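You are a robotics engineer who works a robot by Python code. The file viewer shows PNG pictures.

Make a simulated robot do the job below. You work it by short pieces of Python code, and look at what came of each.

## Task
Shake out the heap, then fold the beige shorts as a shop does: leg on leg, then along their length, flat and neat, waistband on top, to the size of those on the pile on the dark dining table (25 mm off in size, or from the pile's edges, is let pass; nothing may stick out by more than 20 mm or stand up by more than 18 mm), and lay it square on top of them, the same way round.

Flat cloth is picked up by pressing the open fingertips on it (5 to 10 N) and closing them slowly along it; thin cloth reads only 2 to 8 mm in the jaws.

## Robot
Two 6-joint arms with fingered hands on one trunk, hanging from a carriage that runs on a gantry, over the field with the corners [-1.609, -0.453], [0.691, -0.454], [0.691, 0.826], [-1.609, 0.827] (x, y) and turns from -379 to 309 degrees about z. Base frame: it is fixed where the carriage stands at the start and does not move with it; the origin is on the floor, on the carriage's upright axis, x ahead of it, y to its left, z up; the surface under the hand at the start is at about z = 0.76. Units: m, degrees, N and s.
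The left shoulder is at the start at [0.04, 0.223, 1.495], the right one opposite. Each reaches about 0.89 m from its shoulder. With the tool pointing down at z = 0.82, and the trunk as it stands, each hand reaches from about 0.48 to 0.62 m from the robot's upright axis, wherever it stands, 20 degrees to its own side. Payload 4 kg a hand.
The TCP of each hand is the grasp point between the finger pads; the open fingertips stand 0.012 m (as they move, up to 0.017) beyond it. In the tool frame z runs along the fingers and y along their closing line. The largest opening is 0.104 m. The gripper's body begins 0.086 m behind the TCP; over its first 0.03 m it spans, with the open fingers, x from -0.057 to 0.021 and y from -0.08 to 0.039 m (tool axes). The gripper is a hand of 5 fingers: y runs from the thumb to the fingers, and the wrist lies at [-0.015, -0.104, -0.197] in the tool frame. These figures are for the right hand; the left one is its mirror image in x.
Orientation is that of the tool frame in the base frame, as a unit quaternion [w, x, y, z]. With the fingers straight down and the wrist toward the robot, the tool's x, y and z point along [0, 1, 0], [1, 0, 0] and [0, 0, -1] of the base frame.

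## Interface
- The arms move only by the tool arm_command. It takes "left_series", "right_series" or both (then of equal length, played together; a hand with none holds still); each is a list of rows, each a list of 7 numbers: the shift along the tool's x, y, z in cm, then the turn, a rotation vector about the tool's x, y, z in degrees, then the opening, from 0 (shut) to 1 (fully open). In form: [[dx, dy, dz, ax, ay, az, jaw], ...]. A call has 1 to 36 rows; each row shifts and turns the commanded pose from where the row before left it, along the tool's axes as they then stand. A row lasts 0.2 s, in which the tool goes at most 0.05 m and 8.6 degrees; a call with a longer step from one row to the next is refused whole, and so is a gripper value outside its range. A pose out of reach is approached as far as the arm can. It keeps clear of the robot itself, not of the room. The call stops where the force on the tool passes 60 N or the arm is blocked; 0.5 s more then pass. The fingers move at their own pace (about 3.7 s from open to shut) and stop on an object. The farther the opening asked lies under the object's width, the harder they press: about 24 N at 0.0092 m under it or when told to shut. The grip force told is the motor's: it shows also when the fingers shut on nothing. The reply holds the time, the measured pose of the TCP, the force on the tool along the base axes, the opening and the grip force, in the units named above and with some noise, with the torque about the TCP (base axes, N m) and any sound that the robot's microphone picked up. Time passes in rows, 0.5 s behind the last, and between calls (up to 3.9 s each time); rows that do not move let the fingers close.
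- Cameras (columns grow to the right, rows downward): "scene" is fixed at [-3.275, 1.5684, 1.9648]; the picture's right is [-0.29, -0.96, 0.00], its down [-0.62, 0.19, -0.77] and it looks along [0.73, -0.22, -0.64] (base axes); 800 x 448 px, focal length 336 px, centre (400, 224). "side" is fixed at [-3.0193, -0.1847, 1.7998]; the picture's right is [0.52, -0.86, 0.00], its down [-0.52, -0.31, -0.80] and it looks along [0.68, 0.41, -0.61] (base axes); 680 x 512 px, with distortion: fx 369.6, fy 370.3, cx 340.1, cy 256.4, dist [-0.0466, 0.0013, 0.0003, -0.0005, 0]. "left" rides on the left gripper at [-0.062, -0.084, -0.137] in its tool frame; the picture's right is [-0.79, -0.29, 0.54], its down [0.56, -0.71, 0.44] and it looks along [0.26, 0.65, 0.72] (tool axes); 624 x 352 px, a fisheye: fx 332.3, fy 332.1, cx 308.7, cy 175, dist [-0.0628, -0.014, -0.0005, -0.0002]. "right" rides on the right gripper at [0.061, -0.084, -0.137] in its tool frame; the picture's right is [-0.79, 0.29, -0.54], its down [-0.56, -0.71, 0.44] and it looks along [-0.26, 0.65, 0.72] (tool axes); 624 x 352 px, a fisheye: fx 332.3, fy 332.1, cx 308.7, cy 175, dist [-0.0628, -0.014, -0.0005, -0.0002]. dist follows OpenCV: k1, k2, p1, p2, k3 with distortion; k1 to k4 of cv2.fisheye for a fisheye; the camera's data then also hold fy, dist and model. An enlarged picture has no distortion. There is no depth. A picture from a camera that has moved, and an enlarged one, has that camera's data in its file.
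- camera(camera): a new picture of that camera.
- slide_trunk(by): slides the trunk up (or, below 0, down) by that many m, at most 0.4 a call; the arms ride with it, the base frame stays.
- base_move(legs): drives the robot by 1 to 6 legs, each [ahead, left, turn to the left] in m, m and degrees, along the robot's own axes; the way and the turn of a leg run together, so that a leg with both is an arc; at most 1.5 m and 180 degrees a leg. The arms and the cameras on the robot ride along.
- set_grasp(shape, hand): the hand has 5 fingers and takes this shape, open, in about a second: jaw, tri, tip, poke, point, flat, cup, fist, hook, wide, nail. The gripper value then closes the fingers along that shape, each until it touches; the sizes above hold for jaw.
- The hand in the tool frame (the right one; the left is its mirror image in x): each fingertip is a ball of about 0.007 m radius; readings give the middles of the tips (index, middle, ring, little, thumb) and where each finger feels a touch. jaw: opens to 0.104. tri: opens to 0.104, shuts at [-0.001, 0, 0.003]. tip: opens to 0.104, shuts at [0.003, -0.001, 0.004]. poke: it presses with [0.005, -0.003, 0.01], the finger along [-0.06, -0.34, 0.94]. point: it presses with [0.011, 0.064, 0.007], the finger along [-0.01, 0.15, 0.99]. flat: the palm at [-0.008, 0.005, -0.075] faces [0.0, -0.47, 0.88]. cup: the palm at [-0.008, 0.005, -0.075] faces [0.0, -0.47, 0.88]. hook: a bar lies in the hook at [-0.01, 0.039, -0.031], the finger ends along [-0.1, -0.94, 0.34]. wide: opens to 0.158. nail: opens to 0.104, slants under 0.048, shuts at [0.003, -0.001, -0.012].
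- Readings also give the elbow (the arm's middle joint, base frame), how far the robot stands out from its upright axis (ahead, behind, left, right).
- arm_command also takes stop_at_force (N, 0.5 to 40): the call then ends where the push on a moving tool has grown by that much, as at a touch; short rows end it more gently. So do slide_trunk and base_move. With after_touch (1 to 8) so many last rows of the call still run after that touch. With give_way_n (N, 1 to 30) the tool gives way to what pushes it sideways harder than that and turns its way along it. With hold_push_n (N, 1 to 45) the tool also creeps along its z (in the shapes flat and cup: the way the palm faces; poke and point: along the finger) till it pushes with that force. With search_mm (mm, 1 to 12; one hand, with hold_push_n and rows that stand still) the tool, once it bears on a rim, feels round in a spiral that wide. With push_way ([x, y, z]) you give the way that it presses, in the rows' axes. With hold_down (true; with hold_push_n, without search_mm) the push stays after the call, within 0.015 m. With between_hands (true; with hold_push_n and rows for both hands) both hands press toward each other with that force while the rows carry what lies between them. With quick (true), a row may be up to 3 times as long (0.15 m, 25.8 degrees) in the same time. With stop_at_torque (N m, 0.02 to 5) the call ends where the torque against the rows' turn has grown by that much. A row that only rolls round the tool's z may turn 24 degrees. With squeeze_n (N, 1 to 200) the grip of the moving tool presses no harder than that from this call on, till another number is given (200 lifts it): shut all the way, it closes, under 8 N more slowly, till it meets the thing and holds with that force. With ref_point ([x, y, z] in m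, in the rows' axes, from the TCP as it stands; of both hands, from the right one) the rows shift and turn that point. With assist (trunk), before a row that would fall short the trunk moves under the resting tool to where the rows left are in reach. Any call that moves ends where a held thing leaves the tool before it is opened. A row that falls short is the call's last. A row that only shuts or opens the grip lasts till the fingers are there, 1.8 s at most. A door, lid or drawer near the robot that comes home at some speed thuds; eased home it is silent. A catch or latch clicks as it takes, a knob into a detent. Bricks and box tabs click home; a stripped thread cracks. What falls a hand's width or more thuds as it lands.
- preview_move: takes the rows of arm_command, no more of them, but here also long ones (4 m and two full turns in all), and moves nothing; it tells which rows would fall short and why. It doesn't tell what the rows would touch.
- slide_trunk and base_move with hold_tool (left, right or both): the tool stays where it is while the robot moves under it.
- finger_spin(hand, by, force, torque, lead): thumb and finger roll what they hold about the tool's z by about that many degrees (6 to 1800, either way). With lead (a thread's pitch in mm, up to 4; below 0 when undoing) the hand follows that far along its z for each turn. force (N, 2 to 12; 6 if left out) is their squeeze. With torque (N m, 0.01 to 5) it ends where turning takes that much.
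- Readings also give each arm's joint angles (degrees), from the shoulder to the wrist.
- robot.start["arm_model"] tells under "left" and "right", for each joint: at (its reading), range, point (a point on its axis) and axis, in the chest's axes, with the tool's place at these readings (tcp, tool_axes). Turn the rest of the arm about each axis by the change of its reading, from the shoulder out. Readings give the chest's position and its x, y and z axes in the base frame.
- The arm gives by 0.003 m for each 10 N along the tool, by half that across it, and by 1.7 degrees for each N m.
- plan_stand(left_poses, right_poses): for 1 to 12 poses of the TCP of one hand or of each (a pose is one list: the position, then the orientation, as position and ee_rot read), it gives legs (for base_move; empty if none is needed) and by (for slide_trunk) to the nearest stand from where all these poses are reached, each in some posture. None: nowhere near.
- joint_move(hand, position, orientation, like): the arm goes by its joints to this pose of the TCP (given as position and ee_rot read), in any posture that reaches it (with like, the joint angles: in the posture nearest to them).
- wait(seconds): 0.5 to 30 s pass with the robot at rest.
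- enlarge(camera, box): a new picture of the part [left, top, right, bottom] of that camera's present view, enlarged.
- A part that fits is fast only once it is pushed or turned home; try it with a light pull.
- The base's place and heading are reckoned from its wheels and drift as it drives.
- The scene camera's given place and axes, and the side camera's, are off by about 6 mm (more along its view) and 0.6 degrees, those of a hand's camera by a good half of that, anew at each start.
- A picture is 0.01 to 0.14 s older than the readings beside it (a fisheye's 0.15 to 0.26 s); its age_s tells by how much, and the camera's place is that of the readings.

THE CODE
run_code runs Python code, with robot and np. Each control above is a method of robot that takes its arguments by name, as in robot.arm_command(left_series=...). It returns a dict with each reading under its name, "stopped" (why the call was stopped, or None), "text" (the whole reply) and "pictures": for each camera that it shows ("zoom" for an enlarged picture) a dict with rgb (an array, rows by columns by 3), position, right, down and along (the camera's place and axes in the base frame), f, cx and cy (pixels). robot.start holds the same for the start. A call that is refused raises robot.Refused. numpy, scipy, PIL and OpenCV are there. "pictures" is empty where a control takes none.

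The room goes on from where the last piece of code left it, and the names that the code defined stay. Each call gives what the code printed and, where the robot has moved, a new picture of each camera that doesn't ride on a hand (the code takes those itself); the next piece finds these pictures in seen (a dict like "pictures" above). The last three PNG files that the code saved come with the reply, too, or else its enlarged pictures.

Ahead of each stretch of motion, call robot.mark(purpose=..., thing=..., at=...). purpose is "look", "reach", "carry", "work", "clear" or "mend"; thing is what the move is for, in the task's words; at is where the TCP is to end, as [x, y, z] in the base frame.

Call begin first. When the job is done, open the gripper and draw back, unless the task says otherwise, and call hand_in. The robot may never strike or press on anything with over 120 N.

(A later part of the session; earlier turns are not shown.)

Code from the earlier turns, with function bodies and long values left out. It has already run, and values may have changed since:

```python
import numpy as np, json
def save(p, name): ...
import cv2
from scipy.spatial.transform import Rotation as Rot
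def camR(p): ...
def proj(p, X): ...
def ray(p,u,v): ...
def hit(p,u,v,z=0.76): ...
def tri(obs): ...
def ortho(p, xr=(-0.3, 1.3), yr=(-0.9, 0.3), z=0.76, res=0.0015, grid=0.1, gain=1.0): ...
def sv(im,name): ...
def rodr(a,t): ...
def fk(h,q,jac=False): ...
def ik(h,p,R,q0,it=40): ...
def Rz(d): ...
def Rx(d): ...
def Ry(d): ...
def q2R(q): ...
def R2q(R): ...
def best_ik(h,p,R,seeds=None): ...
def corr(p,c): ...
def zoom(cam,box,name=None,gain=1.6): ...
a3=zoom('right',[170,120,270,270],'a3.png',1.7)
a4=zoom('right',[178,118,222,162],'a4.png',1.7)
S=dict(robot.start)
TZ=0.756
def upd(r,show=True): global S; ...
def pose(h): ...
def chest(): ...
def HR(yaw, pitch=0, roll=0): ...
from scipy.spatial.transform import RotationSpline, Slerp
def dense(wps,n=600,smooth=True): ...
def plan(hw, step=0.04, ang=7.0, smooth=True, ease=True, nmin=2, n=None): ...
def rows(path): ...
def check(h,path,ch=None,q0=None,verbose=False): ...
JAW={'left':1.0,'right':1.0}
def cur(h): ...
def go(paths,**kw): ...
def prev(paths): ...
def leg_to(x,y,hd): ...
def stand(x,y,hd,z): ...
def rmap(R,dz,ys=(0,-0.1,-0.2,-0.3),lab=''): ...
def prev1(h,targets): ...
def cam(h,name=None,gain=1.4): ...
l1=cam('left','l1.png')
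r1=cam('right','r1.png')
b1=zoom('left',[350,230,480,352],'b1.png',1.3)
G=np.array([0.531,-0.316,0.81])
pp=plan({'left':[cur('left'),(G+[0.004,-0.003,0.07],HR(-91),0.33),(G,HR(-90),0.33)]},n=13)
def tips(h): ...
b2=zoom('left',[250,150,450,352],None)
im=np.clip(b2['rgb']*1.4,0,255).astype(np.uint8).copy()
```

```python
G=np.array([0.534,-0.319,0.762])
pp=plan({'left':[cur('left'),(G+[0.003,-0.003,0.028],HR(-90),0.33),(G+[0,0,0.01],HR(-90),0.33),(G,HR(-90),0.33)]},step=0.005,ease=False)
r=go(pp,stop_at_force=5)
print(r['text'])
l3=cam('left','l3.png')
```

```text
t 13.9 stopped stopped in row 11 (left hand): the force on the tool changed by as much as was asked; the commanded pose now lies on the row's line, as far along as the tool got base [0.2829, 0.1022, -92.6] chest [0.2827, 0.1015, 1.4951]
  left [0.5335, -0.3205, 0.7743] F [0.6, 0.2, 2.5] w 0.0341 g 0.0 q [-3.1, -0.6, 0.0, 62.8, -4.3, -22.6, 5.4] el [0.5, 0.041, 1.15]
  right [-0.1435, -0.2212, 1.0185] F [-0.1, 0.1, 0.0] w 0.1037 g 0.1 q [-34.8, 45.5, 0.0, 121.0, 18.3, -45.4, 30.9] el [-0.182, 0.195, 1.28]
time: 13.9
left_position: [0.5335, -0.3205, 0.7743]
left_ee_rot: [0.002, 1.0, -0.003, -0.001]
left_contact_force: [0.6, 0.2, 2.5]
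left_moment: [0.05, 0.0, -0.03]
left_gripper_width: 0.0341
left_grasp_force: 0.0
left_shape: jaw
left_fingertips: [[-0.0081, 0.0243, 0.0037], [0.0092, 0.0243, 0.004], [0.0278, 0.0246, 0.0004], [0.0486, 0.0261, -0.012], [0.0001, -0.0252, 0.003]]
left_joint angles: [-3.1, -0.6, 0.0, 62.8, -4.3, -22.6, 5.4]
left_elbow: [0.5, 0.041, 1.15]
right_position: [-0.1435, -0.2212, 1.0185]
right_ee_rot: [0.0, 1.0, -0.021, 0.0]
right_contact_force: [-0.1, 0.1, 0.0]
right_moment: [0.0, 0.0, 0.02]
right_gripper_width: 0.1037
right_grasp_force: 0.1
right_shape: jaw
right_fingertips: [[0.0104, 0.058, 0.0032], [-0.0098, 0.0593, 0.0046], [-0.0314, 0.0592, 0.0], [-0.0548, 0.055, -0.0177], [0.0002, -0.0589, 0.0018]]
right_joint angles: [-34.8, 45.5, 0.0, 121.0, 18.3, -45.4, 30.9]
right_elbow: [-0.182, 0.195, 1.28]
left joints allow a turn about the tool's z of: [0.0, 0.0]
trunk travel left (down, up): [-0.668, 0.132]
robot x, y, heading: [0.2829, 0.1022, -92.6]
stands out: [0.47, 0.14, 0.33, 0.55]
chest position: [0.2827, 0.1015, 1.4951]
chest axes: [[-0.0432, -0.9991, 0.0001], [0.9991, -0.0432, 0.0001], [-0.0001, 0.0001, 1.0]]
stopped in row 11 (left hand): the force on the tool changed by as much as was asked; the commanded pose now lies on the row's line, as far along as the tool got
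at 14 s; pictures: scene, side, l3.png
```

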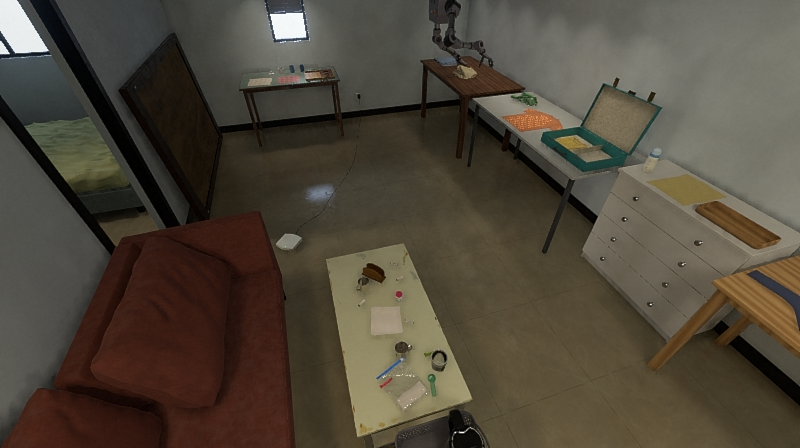

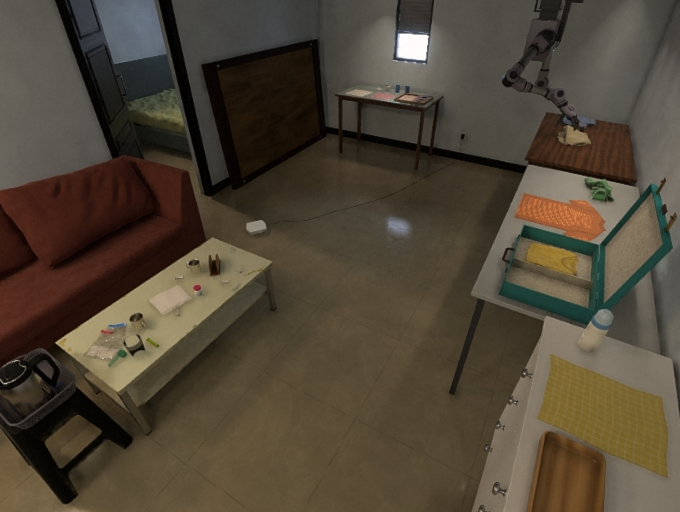

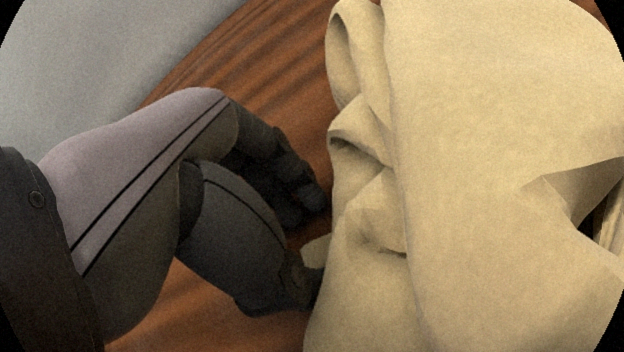

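```python
def pinch(hs,j0,push=6,n=8,pre=3,**kw):
    js=[j0]*pre+list(np.linspace(j0,0,n+1)[1:])+[0]*2
    r=robot.arm_command(**{h+'_series':[[0,0,0,0,0,0,float(j)] for j in js] for h in hs},hold_push_n=push,**kw)
    for h in hs: JAW[h]=0.0
    return upd(r)
r=pinch(['left'],0.33)
print(r['text'][:900])
l4=cam('left','l4.png')
b3=zoom('left',[250,170,390,310],'b3.png',2.0)
```

```text
t 18.6 stopped None base [0.2829, 0.1022, -92.6] chest [0.2827, 0.1015, 1.4951]
  left [0.5335, -0.3205, 0.7717] F [-0.6, 1.2, 8.0] w 0.0029 g 24.3 q [-2.9, -0.6, 0.0, 61.8, -4.3, -21.6, 5.5] el [0.4999, 0.039, 1.15]
  right [-0.1436, -0.2213, 1.0186] F [-0.1, 0.0, 0.0] w 0.1037 g 0.1 q [-34.8, 45.5, 0.0, 121.0, 18.3, -45.4, 30.9] el [-0.182, 0.195, 1.28]
time: 18.6
left_position: [0.5335, -0.3205, 0.7717]
left_ee_rot: [0.004, 1.0, -0.003, -0.002]
left_contact_force: [-0.6, 1.2, 8.0]
left_mean force: [0.01, 0.73, 5.41]
left_moment: [0.05, 0.06, -0.03]
left_gripper_width: 0.0029
left_grasp_force: 24.3
left_shape: jaw
left_fingertips: [[-0.0056, 0.0076, 0.0031], [0.0102, 0.0088, 0.0034], [0.0262, 0.0043, 0.0006], [0.0436, 0.0044, -0.0122], [-0.001, -0.0043, 0.0007]]
left_touch: [[-0.0093, 0.009, 0.0118], -, -, -, -]
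left_joint angles: [-2.9, -0.6, 0.0, 61.8, -4.3, -21.6, 5.5]
left_elbow: [0.4999, 0.039, 1.15]
right_position: [-0.1436, -0.2213, 1.0186]
right_ee_rot: [0.0, 1.0, -0.021, 0.0]
right_contact_force: [-0.1, 0.0, 0.0]
right_mean force: [-0.09, -0.02, -0.06]
right_moment: [0.0, -0.01, 0.02]
right_gripper_width: 0.1037
right_grasp_force: 0.1
right_shape: jaw
right_fingertips: [[0.0104, 0.058, 0.0032], [-0.0098, 0.0593, 0.0046], [-0.03
at 19 s; pictures: scene, side, l4.png, b3.png
```

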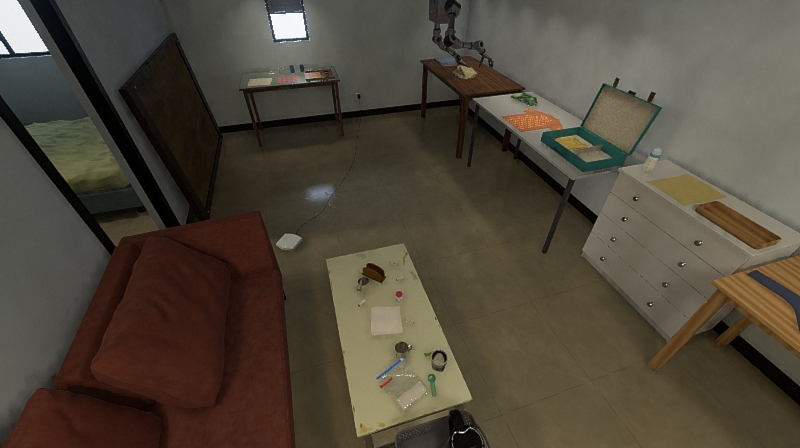

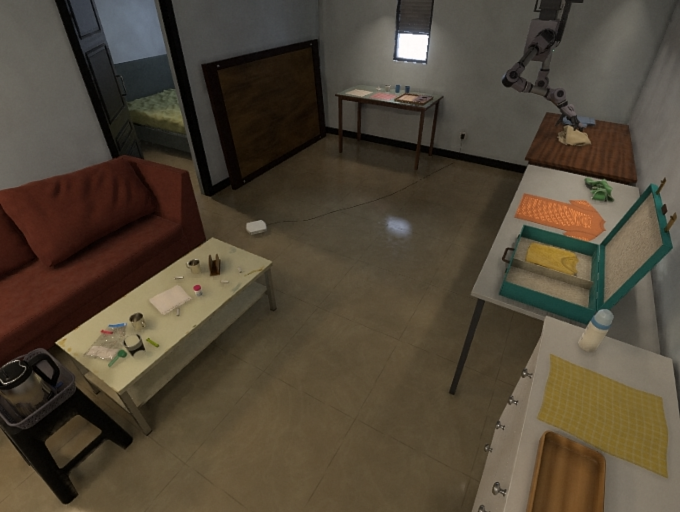

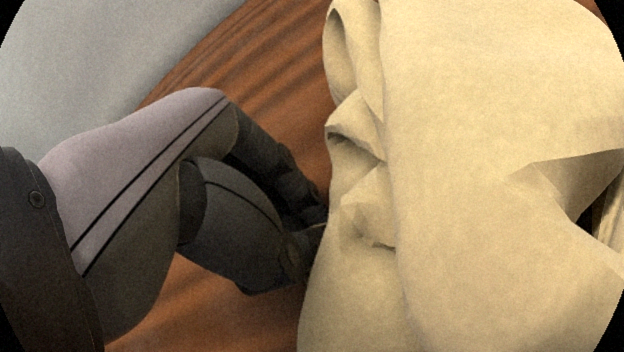

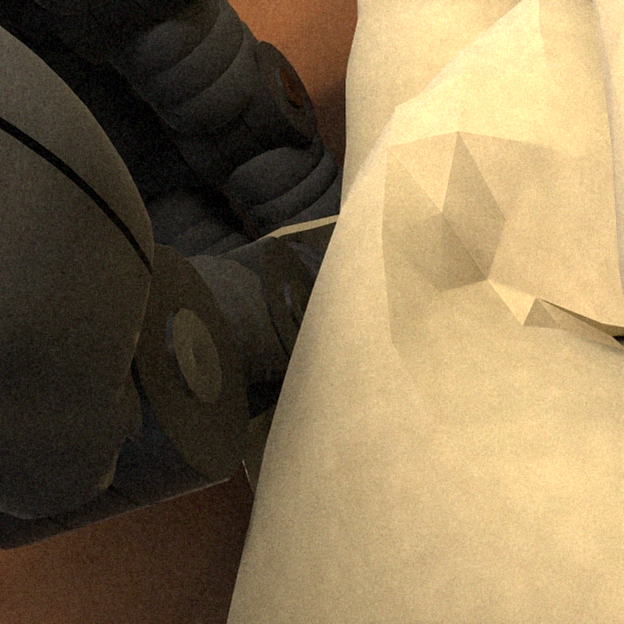

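```python
robot.mark(purpose='work',thing='shake out the beige shorts',at=[0.46,-0.49,1.48])
r=upd(robot.slide_trunk(by=0.125))
l5=cam('left','l5.png')
s5=zoom('side',[535,90,625,160],'s5.png')
```

```text
t 20.7 stopped None base [0.2829, 0.1022, -92.6] chest [0.2826, 0.1016, 1.6207]
  left [0.5327, -0.3194, 0.8948] F [0.0, 0.0, -0.3] w 0.0 g 24.0 q [-2.7, -0.6, 0.0, 61.1, -4.6, -21.3, 5.7] el [0.499, 0.038, 1.276]
  right [-0.144, -0.2207, 1.1434] F [0.2, -0.1, -0.2] w 0.1037 g 0.0 q [-34.8, 45.4, 0.0, 120.9, 18.2, -45.4, 30.9] el [-0.182, 0.195, 1.405]
at 21 s; pictures: scene, side, l5.png, s5.png
```

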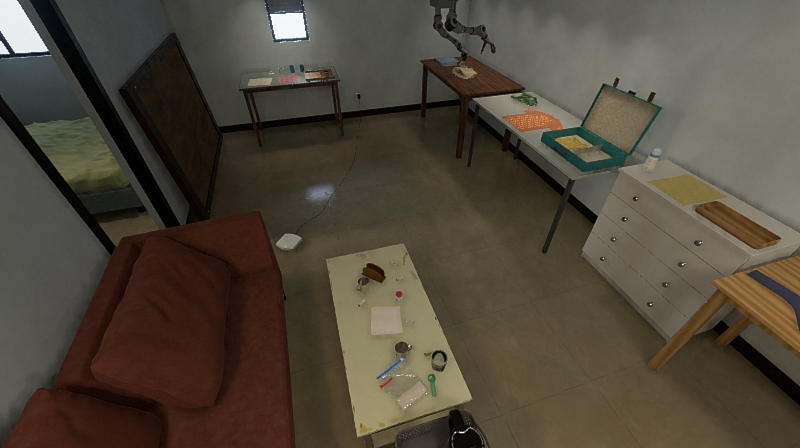

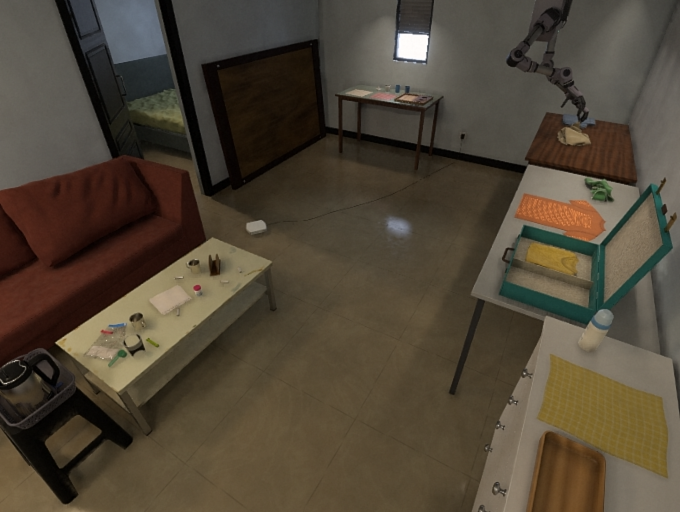

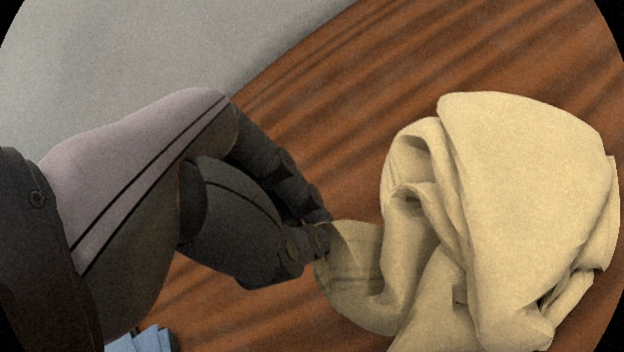

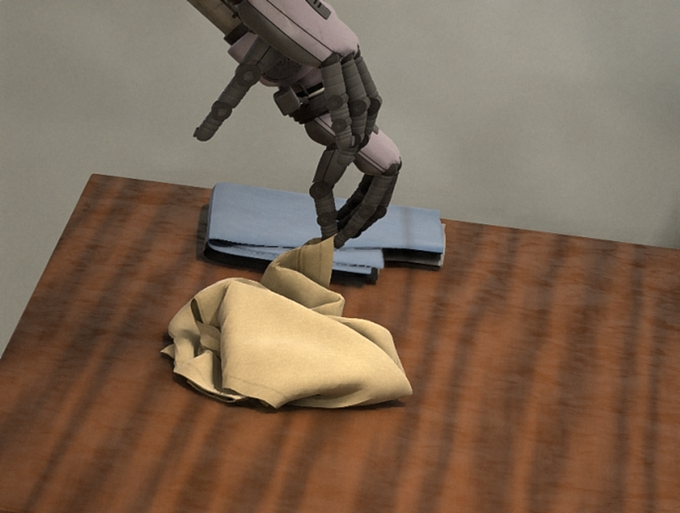

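```python
b4=zoom('left',[280,190,390,300],'b4.png',1.8)
s6=zoom('side',[565,108,595,130],'s6.png',1.8)
print(r['text'][:700])
```

```text
time: 20.7
left_position: [0.5327, -0.3194, 0.8948]
left_ee_rot: [0.002, 1.0, -0.003, -0.001]
left_contact_force: [0.0, 0.0, -0.3]
left_moment: [0.01, -0.01, -0.01]
left_gripper_width: 0.0
left_grasp_force: 24.0
left_shape: jaw
left_fingertips: [[-0.0069, 0.0071, 0.004], [0.0101, 0.0064, 0.0032], [0.0265, 0.0014, 0.001], [0.0435, 0.0022, -0.0116], [-0.0007, -0.0015, 0.0005]]
left_joint angles: [-2.7, -0.6, 0.0, 61.1, -4.6, -21.3, 5.7]
left_elbow: [0.499, 0.038, 1.276]
right_position: [-0.144, -0.2207, 1.1434]
right_ee_rot: [0.0, 1.0, -0.021, 0.0]
right_contact_force: [0.2, -0.1, -0.2]
right_moment: [0.0, 0.04, -0.01]
right_gripper_width: 0.1037
right_grasp_force: 0.0
right_shape: jaw
right_f
at 25 s; pictures: b4.png, s6.png
```

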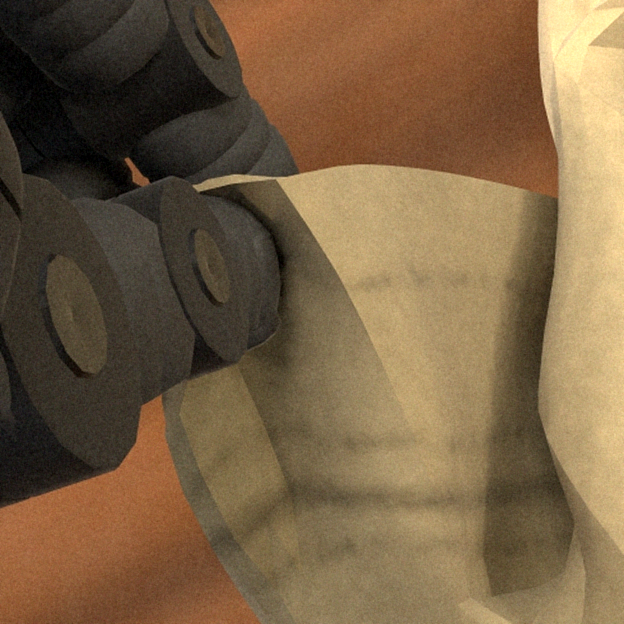

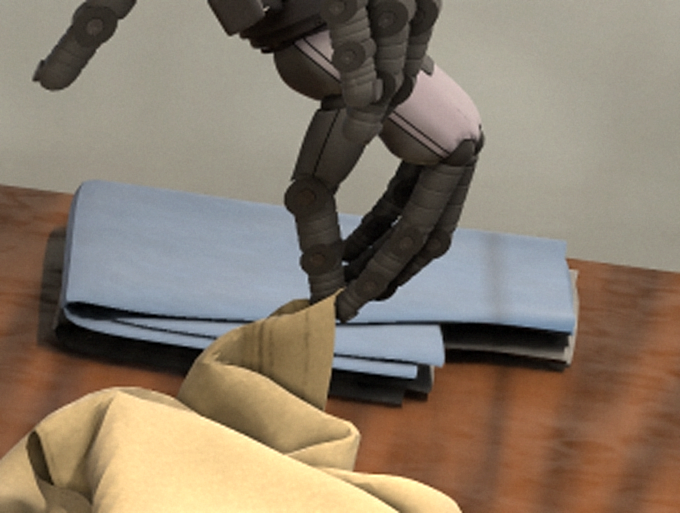

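```python
pp=plan({'left':[cur('left'),(np.array([0.51,-0.38,1.15]),HR(-102,10),0),(np.array([0.47,-0.49,1.49]),HR(-112,22),0)],
         'right':[cur('right'),(np.array([-0.06,-0.26,1.14]),HR(-72,20),0.8),(np.array([0.08,-0.30,1.13]),HR(-50,45),0.6)]},step=0.03)
for h in pp: print(len(pp[h]),check(h,pp[h]))
prev(pp)
```

```text
24 {'margin': np.float64(14.2), 'err': np.float64(0.0001), 'dq': np.float64(7.7), 'q': array([  36.8,    0.3,    0. ,  122.1,   17.3, -100.8,   -6.9]), 'elmin': array([ 0.496, -0.178,  1.275]), 'elmax': array([0.505, 0.078, 1.363])}
24 {'margin': np.float64(23.1), 'err': np.float64(0.0002), 'dq': np.float64(6.9), 'q': array([-19.6,  22.2,   0. , 106.1, 103.6, -36.4, -86.9]), 'elmin': array([-0.182,  0.155,  1.31 ]), 'elmax': array([-0.068,  0.207,  1.405])}
every row is in reach
left fingertips at the last pose, as now bent (base frame): [[0.461, -0.494, 1.489], [0.477, -0.499, 1.489], [0.493, -0.501, 1.49], [0.511, -0.502, 1.502], [0.469, -0.488, 1.488]]
right fingertips at the last pose, as now bent (base frame): [[0.117, -0.326, 1.169], [0.101, -0.341, 1.169], [0.084, -0.352, 1.172], [0.055, -0.356, 1.182], [0.055, -0.269, 1.087]]
at 28 s; pictures: scene, side
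```

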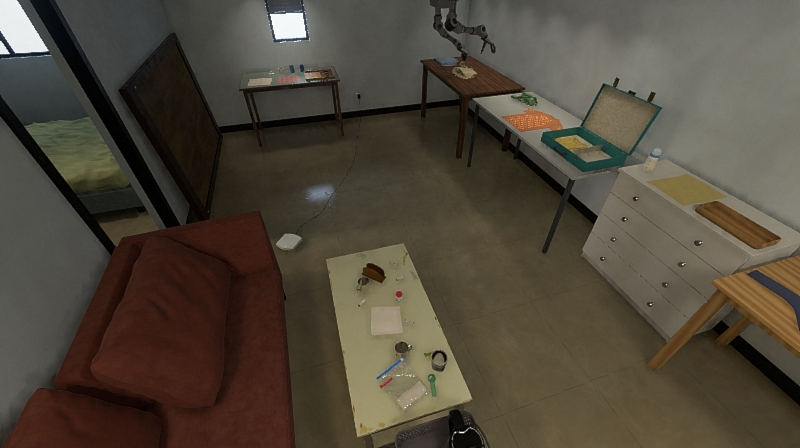

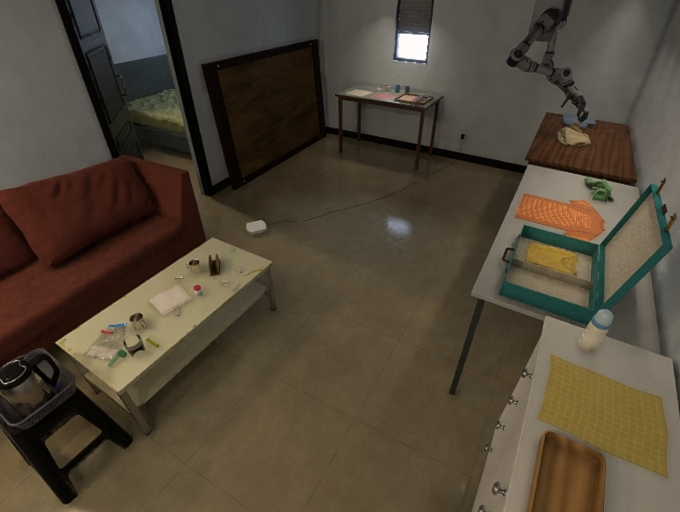

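```python
go(pp)
r2=cam('right','r2.png')
s7=zoom('side',[505,0,680,170],'s7.png')
c7=zoom('scene',[410,0,560,95],'c7.png')
```

```text
t 33.1 stopped None base [0.2829, 0.1022, -92.6] chest [0.2826, 0.1018, 1.6207]
  left [0.4688, -0.4894, 1.4898] F [0.0, 0.2, -2.6] w 0.0 g 23.5 q [36.8, -0.3, 0.0, 122.1, 16.4, -100.9, -7.0] el [0.492, -0.178, 1.363]
  right [0.0804, -0.3, 1.1303] F [-0.5, -0.1, 0.5] w 0.0623 g 0.1 q [-19.5, 22.1, 0.0, 106.2, 103.1, -36.5, -86.4] el [-0.068, 0.155, 1.31]
at 34 s; pictures: scene, side, r2.png, s7.png, c7.png
```

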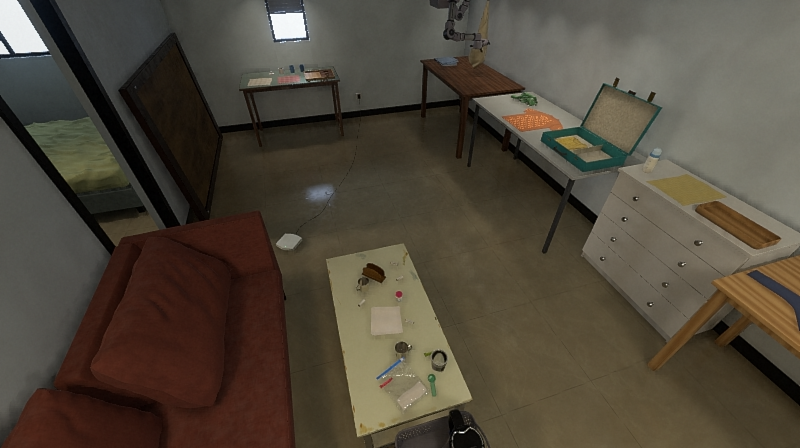

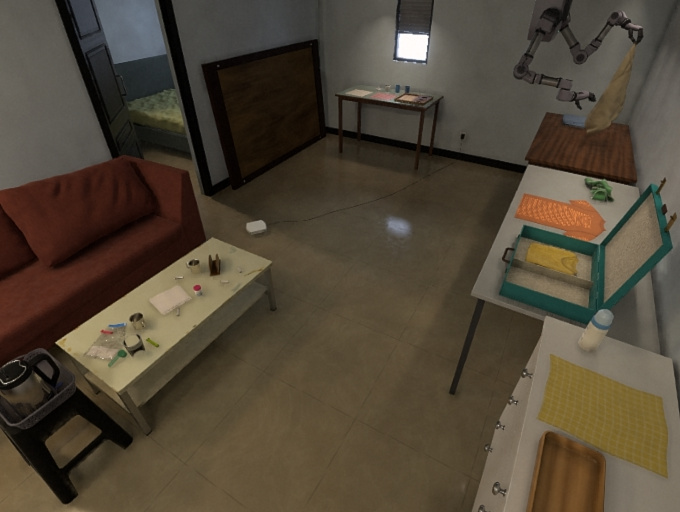

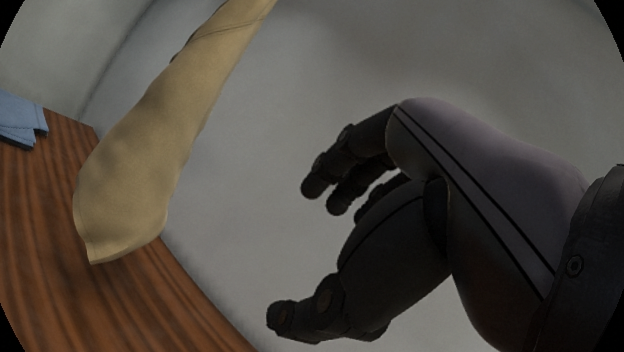

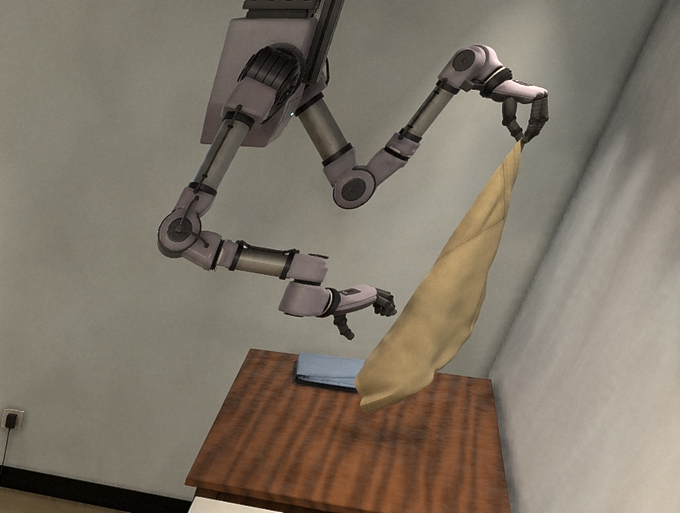

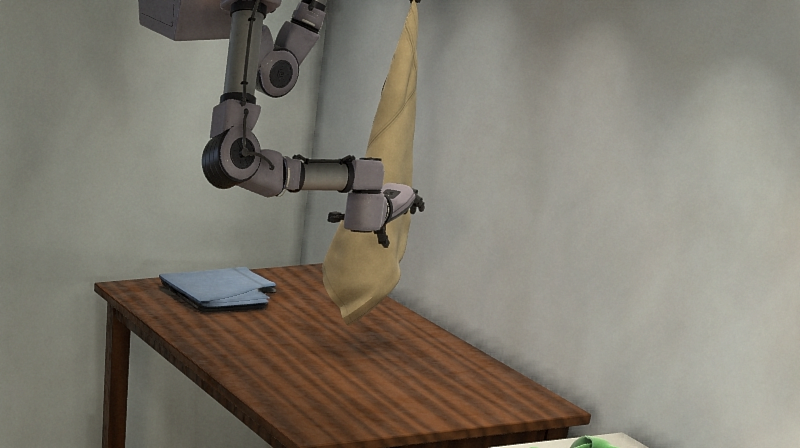

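```python
l6=cam('left','l6.png')
s8=zoom('side',[560,30,660,140],'s8.png',1.8)
r3=zoom('right',[60,0,290,270],'r3.png',1.8)
```

```text
at 38 s; pictures: l6.png, s8.png, r3.png
```

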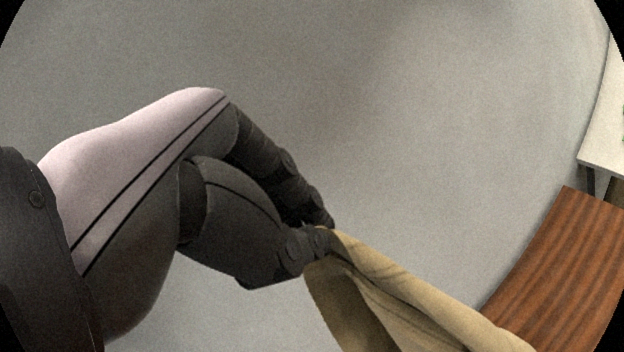

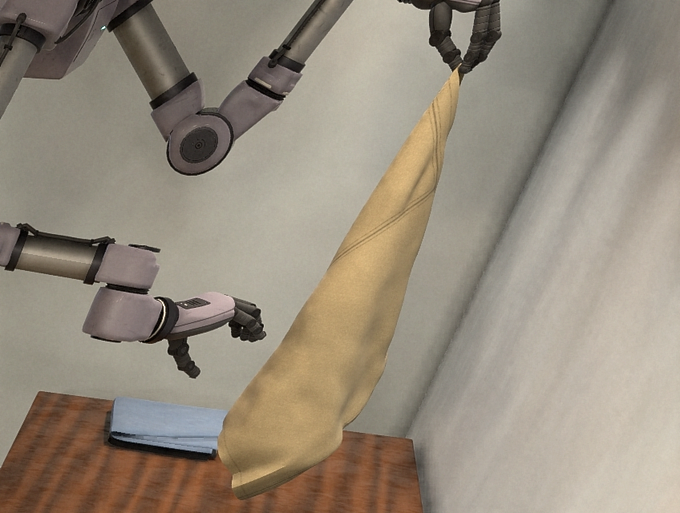

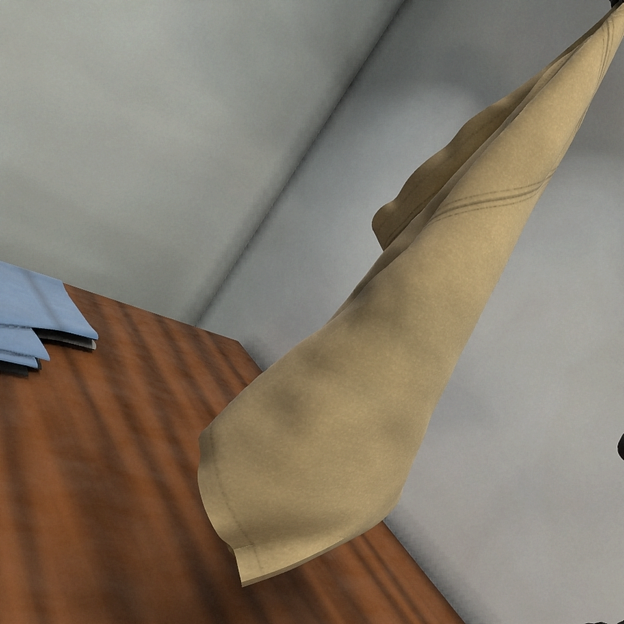

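```python
c8=zoom('scene',[462,0,502,70],'c8.png',1.8)
print('flap',tri([(r3,373,225),(c7,383,88)]))
print('low',tri([(r3,241,586),(c7,347,323),(s8,240,499)]))
print('seam R',tri([(r3,555,172),(s8,436,190)]))
print('seam L',tri([(r3,432,213),(s8,335,258)]))
r4=zoom('right',[160,0,270,90],'r4.png',2.0)
l7=zoom('left',[290,200,560,352],'l7.png',1.6)
```

```text
flap (array([ 1.4732, -0.9959,  1.137 ]), [0.013692946115393276, 0.013692946115393142])
low (array([ 0.3951, -0.4222,  0.8301]), [0.018686167607897822, 0.0297785624536291, 0.012576149188864943])
seam R (array([ 0.4609, -0.5273,  1.3195]), [0.0035484472725086777, 0.003548447272508878])
seam L (array([ 0.4546, -0.432 ,  1.205 ]), [0.008564915173520506, 0.008564915173519805])
at 42 s; pictures: c8.png, r4.png, l7.png
```

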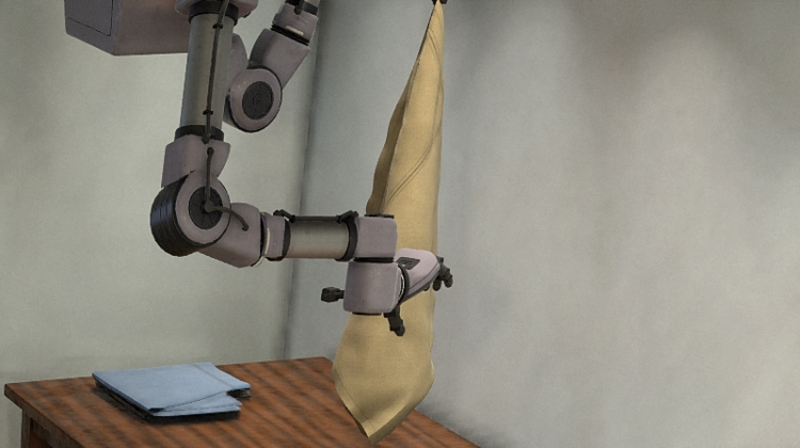

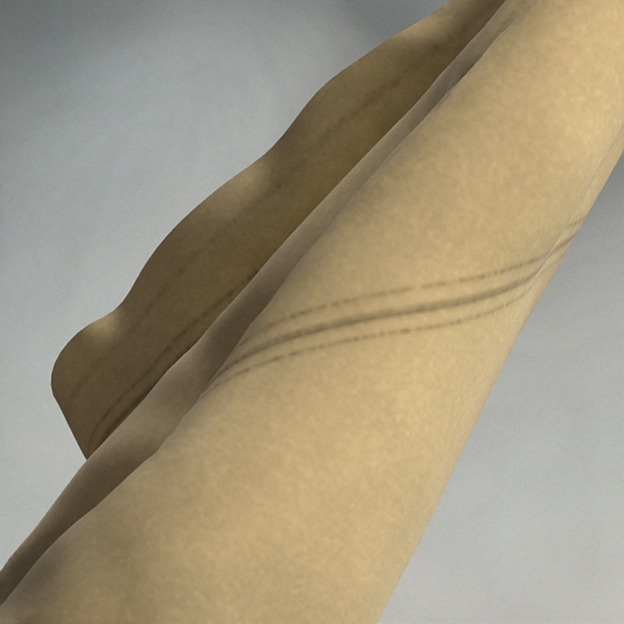

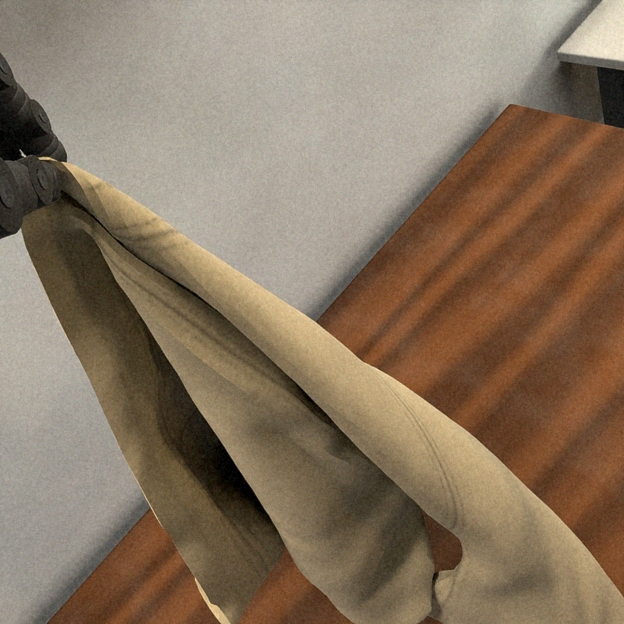

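```python
print(tri([(l7,143,500),(r4,55,380)]))
def on_sphere(p,u,v,c,r):
    o,d=ray(p,u,v); b=d@(o-c); disc=b*b-((o-c)@(o-c)-r*r)
    return [o+d*(-b+s*np.sqrt(disc)) for s in(-1,1)] if disc>0 else None
Lp=pose('left')[0]
print(on_sphere(r4,55,380,Lp,0.355), on_sphere(l7,143,500,Lp,0.355))
print('hem corner held side',on_sphere(l7,225,620,Lp,0.48),'crotch',on_sphere(l7,430,515,Lp,0.33))
# yaw range of the left hand here
c,Rc=chest()
for pos in ([0.47,-0.49,1.49],[0.55,-0.45,1.49],[0.55,-0.45,1.3],[0.45,-0.42,1.3]):
  for pitch in (0,22,45):
    s=''
    for yaw in range(-240,1,15):
        b=best_ik('left',Rc.T@(np.array(pos)-c),Rc.T@HR(yaw,pitch))
        s+=(' %3d'%b[2] if b else '   .')
    print(pos,pitch,s)
print(list(range(-240,1,15)))
```

```text
(array([ 0.6065, -0.5274,  1.1624]), [0.033129702520133086, 0.033129702520132955])
[array([ 0.4131, -0.3738,  1.1588]), array([ 0.5848, -0.4771,  1.1546])] [array([ 0.4057, -0.2602,  1.7535]), array([ 0.5924, -0.5584,  1.1642])]
hem corner held side [array([ 0.369 , -0.2473,  1.892 ]), array([ 0.6205, -0.5221,  1.0356])] crotch [array([ 0.4648, -0.3042,  1.7629]), array([ 0.4473, -0.4447,  1.1636])]
[0.47, -0.49, 1.49] 0    .   .   .   .   .   .   .   .   .   .   .   1   3   2   0   .   .
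[0.47, -0.49, 1.49] 22    .   .   .   .   1  11  17  18  15  14   6   .   .   .   .   .   .
[0.47, -0.49, 1.49] 45    .   .   .   .  16  34  34  22  15  13   1   .   .   .   .   .   .
[0.55, -0.45, 1.49] 0    .   .   .   .   .   .   .   .   .   .   .   .   .   .   .   .   .
[0.55, -0.45, 1.49] 22    .   .   .   .   5  16  29  22  15  12  11  14   5   1   1   2   1
[0.55, -0.45, 1.49] 45    .   .   .   .  15  37  34  20  12   7   6   7   .   .   .   .   3
[0.55, -0.45, 1.3] 0    .   .   .   .   .   6  12  17  18  19  19  20  16  12  11   9   2
[0.55, -0.45, 1.3] 22    .   .   .   .   9  25  40  31  25  22  22  15   8   4   4   4   6
[0.55, -0.45, 1.3] 45    .   .   .   .  10  32  49  36  27  24  26  15  10   6   4   4   6
[0.45, -0.42, 1.3] 0    .   .   .   .   .   0   5   8  12   8   2   .   .   .   .   .   .
[0.45, -0.42, 1.3] 22    .   .   .   .  12  24  27  21  17   9   .   .   .   .   .   .   .
[0.45, -0.42, 1.3] 45    .   .   .   3  21  41  33  23  18  14   .   .   .   .   .   .   .
[-240, -225, -210, -195, -180, -165, -150, -135, -120, -105, -90, -75, -60, -45, -30, -15, 0]
at 42 s; pictures: none, as the robot has not moved
```

```python
c,Rc=chest(); pL,RL=pose('left'); qL=np.array(S['left_joint angles'])
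def swing(az,t): return Rot.from_rotvec(np.radians(t)*np.array([-np.sin(np.radians(az)),np.cos(np.radians(az)),0])*-1).as_matrix()  # tips swing toward az
res=[]
for tw in (75,100):
  for x in (0.30,0.36,0.42):
    for y in (-0.5,-0.56,-0.61):
        best=None
        for az in range(-180,1,30):
            for t in (20,35,50,65):
                R=swing(az,t)@HR(-112+tw)
                q,e,mg=ik('left',Rc.T@(np.array([x,y,1.46])-c),Rc.T@R,np.array([50,-10,0,90,10,-80,-60.]))
                if e<1e-3:
                    sc=min(mg,12)-0.1*t
                    if best is None or sc>best[0]: best=(sc,az,t,round(mg),np.round(q))
        print(tw,x,y,best)
def HS(h,yaw,up=0,roll=0):
    # handshake: index side up, fingers pointing toward yaw
    B=np.array([[0,0,1.],[0,-1,0],[1,0,0]]).T if h=='right' else np.array([[0,0,-1.],[0,1,0],[1,0,0]]).T
    return Rz(yaw)@Ry(-up)@Rx(roll)@B
for x in (0.30,0.36,0.42):
    for y in (-0.38,-0.44,-0.5):
        s=''
        for yaw in (-45,-30,-15,0,15,30):
            b=best_ik('right',Rc.T@(np.array([x,y,1.125])-c),Rc.T@HS('right',yaw,-15))
            s+=(' %3d(%3d)'%(b[2],b[0][1]) if b else '     .   ')
        print(x,y,s)
```

```text
75 0.3 -0.5 (np.float64(-6.5), -180, 65, 0, array([  43.,  -16.,    0.,  101.,   16., -115.,   87.]))
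75 0.3 -0.56 (np.float64(2.151358637442925), -180, 65, 9, array([  51.,  -12.,    0.,   85.,   20., -106.,   86.]))
75 0.3 -0.61 (5.5, -180, 65, 13, array([ 59., -10.,   0.,  69.,  22., -98.,  84.]))
75 0.36 -0.5 None
75 0.36 -0.56 (np.float64(0.046447486432938945), -180, 65, 7, array([  50.,   -4.,    0.,   88.,   28., -108.,   87.]))
75 0.36 -0.61 (np.float64(6.018725273321962), -180, 50, 11, array([  62.,   -9.,    0.,   67.,   10., -104.,   76.]))
75 0.42 -0.5 (5.5, -150, 65, 14, array([ 27.,  -9.,   0., 121.,   5., -94.,  79.]))
75 0.42 -0.56 (np.float64(6.5605495709210455), -150, 50, 12, array([ 41., -11.,   0., 102.,  -6., -97.,  71.]))
75 0.42 -0.61 (np.float64(7.933196641748937), -180, 20, 10, array([  66.,  -13.,    0.,   57.,  -21., -104.,   62.]))
100 0.3 -0.5 None
100 0.3 -0.56 None
100 0.3 -0.61 (np.float64(3.5998705534859976), -180, 50, 9, array([  75.,  -14.,    0.,   42.,    7., -106.,  100.]))
100 0.36 -0.5 (np.float64(-5.91876030282037), -150, 65, 1, array([  36.,  -22.,    0.,  112.,   -9., -108.,   95.]))
100 0.36 -0.56 (np.float64(-0.5281693495846547), -150, 65, 6, array([  42.,  -17.,    0.,   99.,   -3., -101.,   99.]))
100 0.36 -0.61 (np.float64(3.3943367014050807), -180, 35, 7, array([  77.,  -14.,    0.,   38.,   -7., -108.,   94.]))
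100 0.42 -0.5 (np.float64(-2.6720913736738936), -150, 65, 4, array([  35.,   -9.,    0.,  116.,    5., -111.,  100.]))
100 0.42 -0.56 (np.float64(4.9852544349552375), -150, 65, 11, array([  41.,   -7.,    0.,  103.,    7., -104.,  101.]))
100 0.42 -0.61 (np.float64(6.848815915112141), -150, 50, 12, array([  54.,   -9.,    0.,   80.,   -6., -103.,   95.]))
0.3 -0.38      .      0(-23)   7(-15)  12(-10)  16( -6)  17( -5)
0.3 -0.44      .      2(-20)   8(-14)  14( -8)  17( -5)     .   
0.3 -0.5      .      4(-18)  11(-11)  16( -6)     .        .   
0.36 -0.38      .        .        .      5(-17)   9(-13)  11(-11)
0.36 -0.44      .        .      2(-20)   7(-15)  11(-11)     .   
0.36 -0.5      .      0(-22)   5(-17)  11(-11)     .        .   
0.42 -0.38      .        .        .        .      3(-19)   6(-16)
0.42 -0.44      .        .        .      2(-20)   7(-15)     .   
0.42 -0.5      .        .      1(-21)     .        .        .
at 42 s; pictures: none, as the robot has not moved
```

```python
RLt=swing(-175,58)@HR(-112+85)
pp=plan({'left':[cur('left'),(np.array([0.41,-0.56,1.48]),Slerp([0,1],Rot.from_matrix([RL,RLt]))(0.5).as_matrix(),0),(np.array([0.32,-0.59,1.465]),RLt,0)],
         'right':[cur('right'),(np.array([0.09,-0.35,1.128]),Slerp([0,1],Rot.from_matrix([pose('right')[1],HS('right',-15,-15)]))(0.5).as_matrix(),0.55),(np.array([0.11,-0.40,1.125]),HS('right',-15,-15),0.5)]},step=0.025,ang=5)
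for h in pp: print(len(pp[h]),check(h,pp[h]))
prev(pp)
```

```text
24 {'margin': np.float64(8.2), 'err': np.float64(0.0002), 'dq': np.float64(5.1), 'q': array([  57.7,  -12.5,    0. ,   74.7,   11.2, -106.8,   90. ]), 'elmin': array([ 0.416, -0.245,  1.363]), 'elmax': array([ 0.492, -0.178,  1.467])}
24 {'margin': np.float64(34.8), 'err': np.float64(0.0002), 'dq': np.float64(4.1), 'q': array([ -0.5,  11.8,   0. ,  84.5,  90.4, -40.6,  -4.2]), 'elmin': array([-0.068,  0.047,  1.284]), 'elmax': array([-0.013,  0.155,  1.31 ])}
every row is in reach
left fingertips at the last pose, as now bent (base frame): [[0.318, -0.598, 1.461], [0.322, -0.584, 1.455], [0.325, -0.568, 1.452], [0.34, -0.552, 1.451], [0.318, -0.589, 1.466]]
right fingertips at the last pose, as now bent (base frame): [[0.106, -0.439, 1.133], [0.101, -0.438, 1.115], [0.093, -0.436, 1.097], [0.076, -0.431, 1.079], [0.123, -0.364, 1.124]]
at 46 s; pictures: scene, side
```

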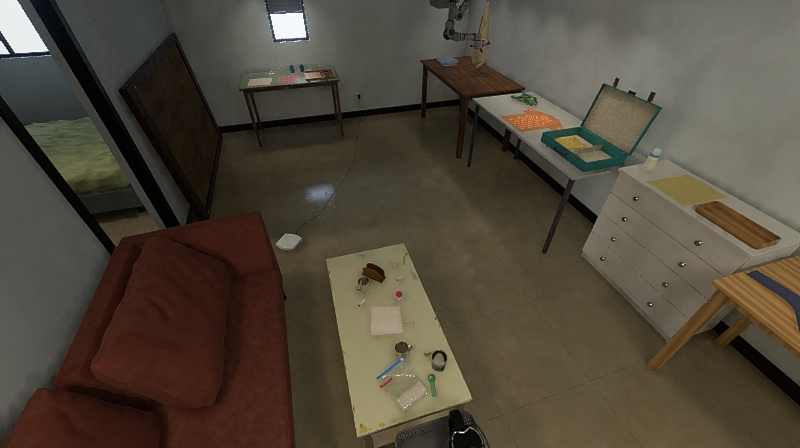

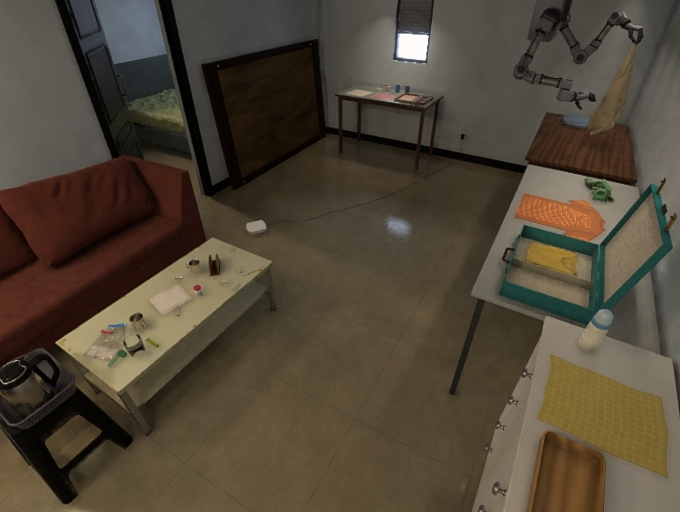

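```python
robot.mark(purpose='reach',thing='free waistband corner of the beige shorts',at=[0.31,-0.47,1.125])
go(pp)
r5=cam('right','r5.png',1.7)
s9=zoom('side',[570,20,680,150],'s9.png',1.8)
c9=zoom('scene',[465,0,535,80],'c9.png',1.8)
```

```text
t 51.1 stopped None base [0.2829, 0.1022, -92.6] chest [0.2826, 0.1016, 1.6207]
  left [0.3203, -0.5903, 1.4645] F [0.0, -0.5, -2.8] w 0.0 g 24.0 q [57.9, -12.4, 0.0, 74.2, 11.4, -106.8, 89.6] el [0.417, -0.245, 1.468]
  right [0.1104, -0.4011, 1.1259] F [-1.8, 0.2, 0.7] w 0.0522 g 0.1 q [-0.3, 11.9, 0.0, 84.3, 90.9, -40.8, -4.5] el [-0.014, 0.046, 1.284]
at 51 s; pictures: scene, side, r5.png, s9.png, c9.png
```

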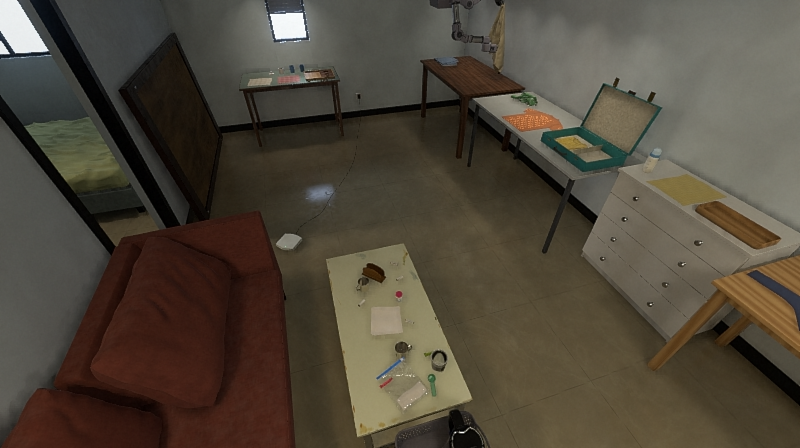

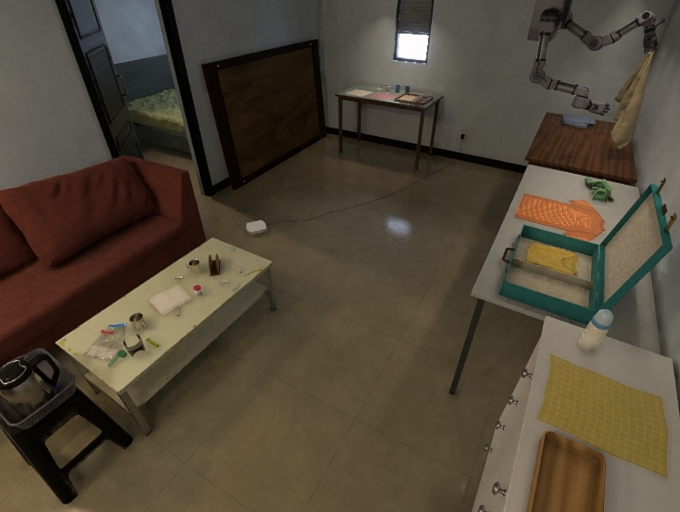

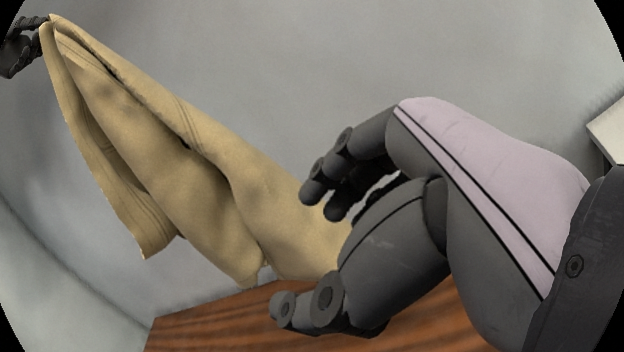

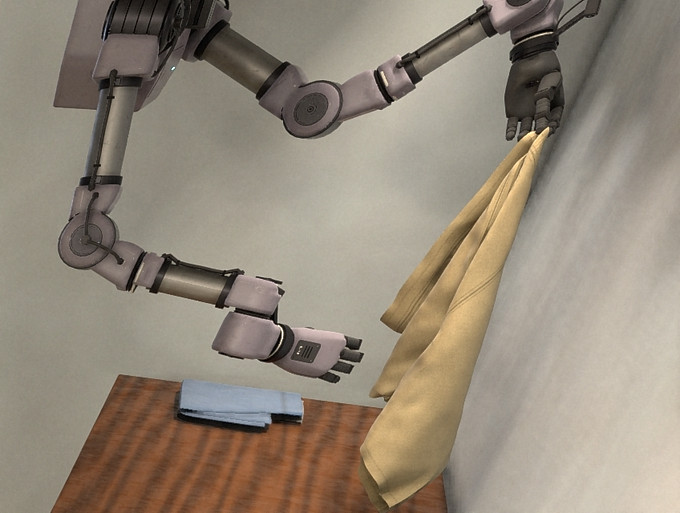

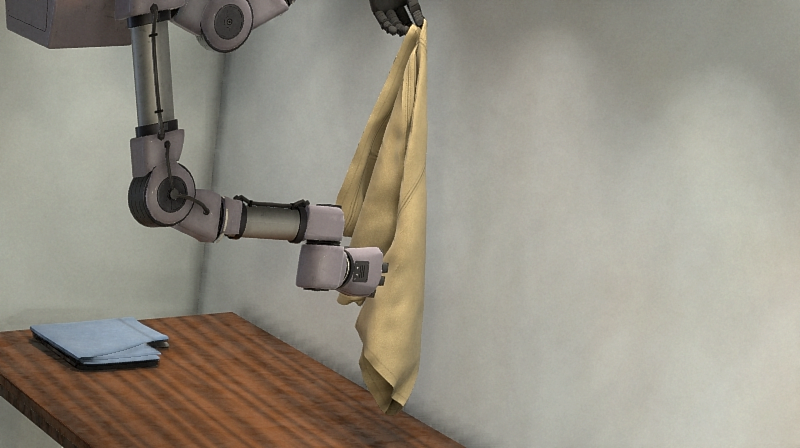

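```python
r6=zoom('right',[20,0,340,320],'r6.png',1.7)
r7=zoom('right',[95,180,205,290],'r7.png',1.8)
s10=zoom('side',[600,60,660,125],'s10.png',1.8)
```

```text
at 56 s; pictures: r6.png, r7.png, s10.png
```

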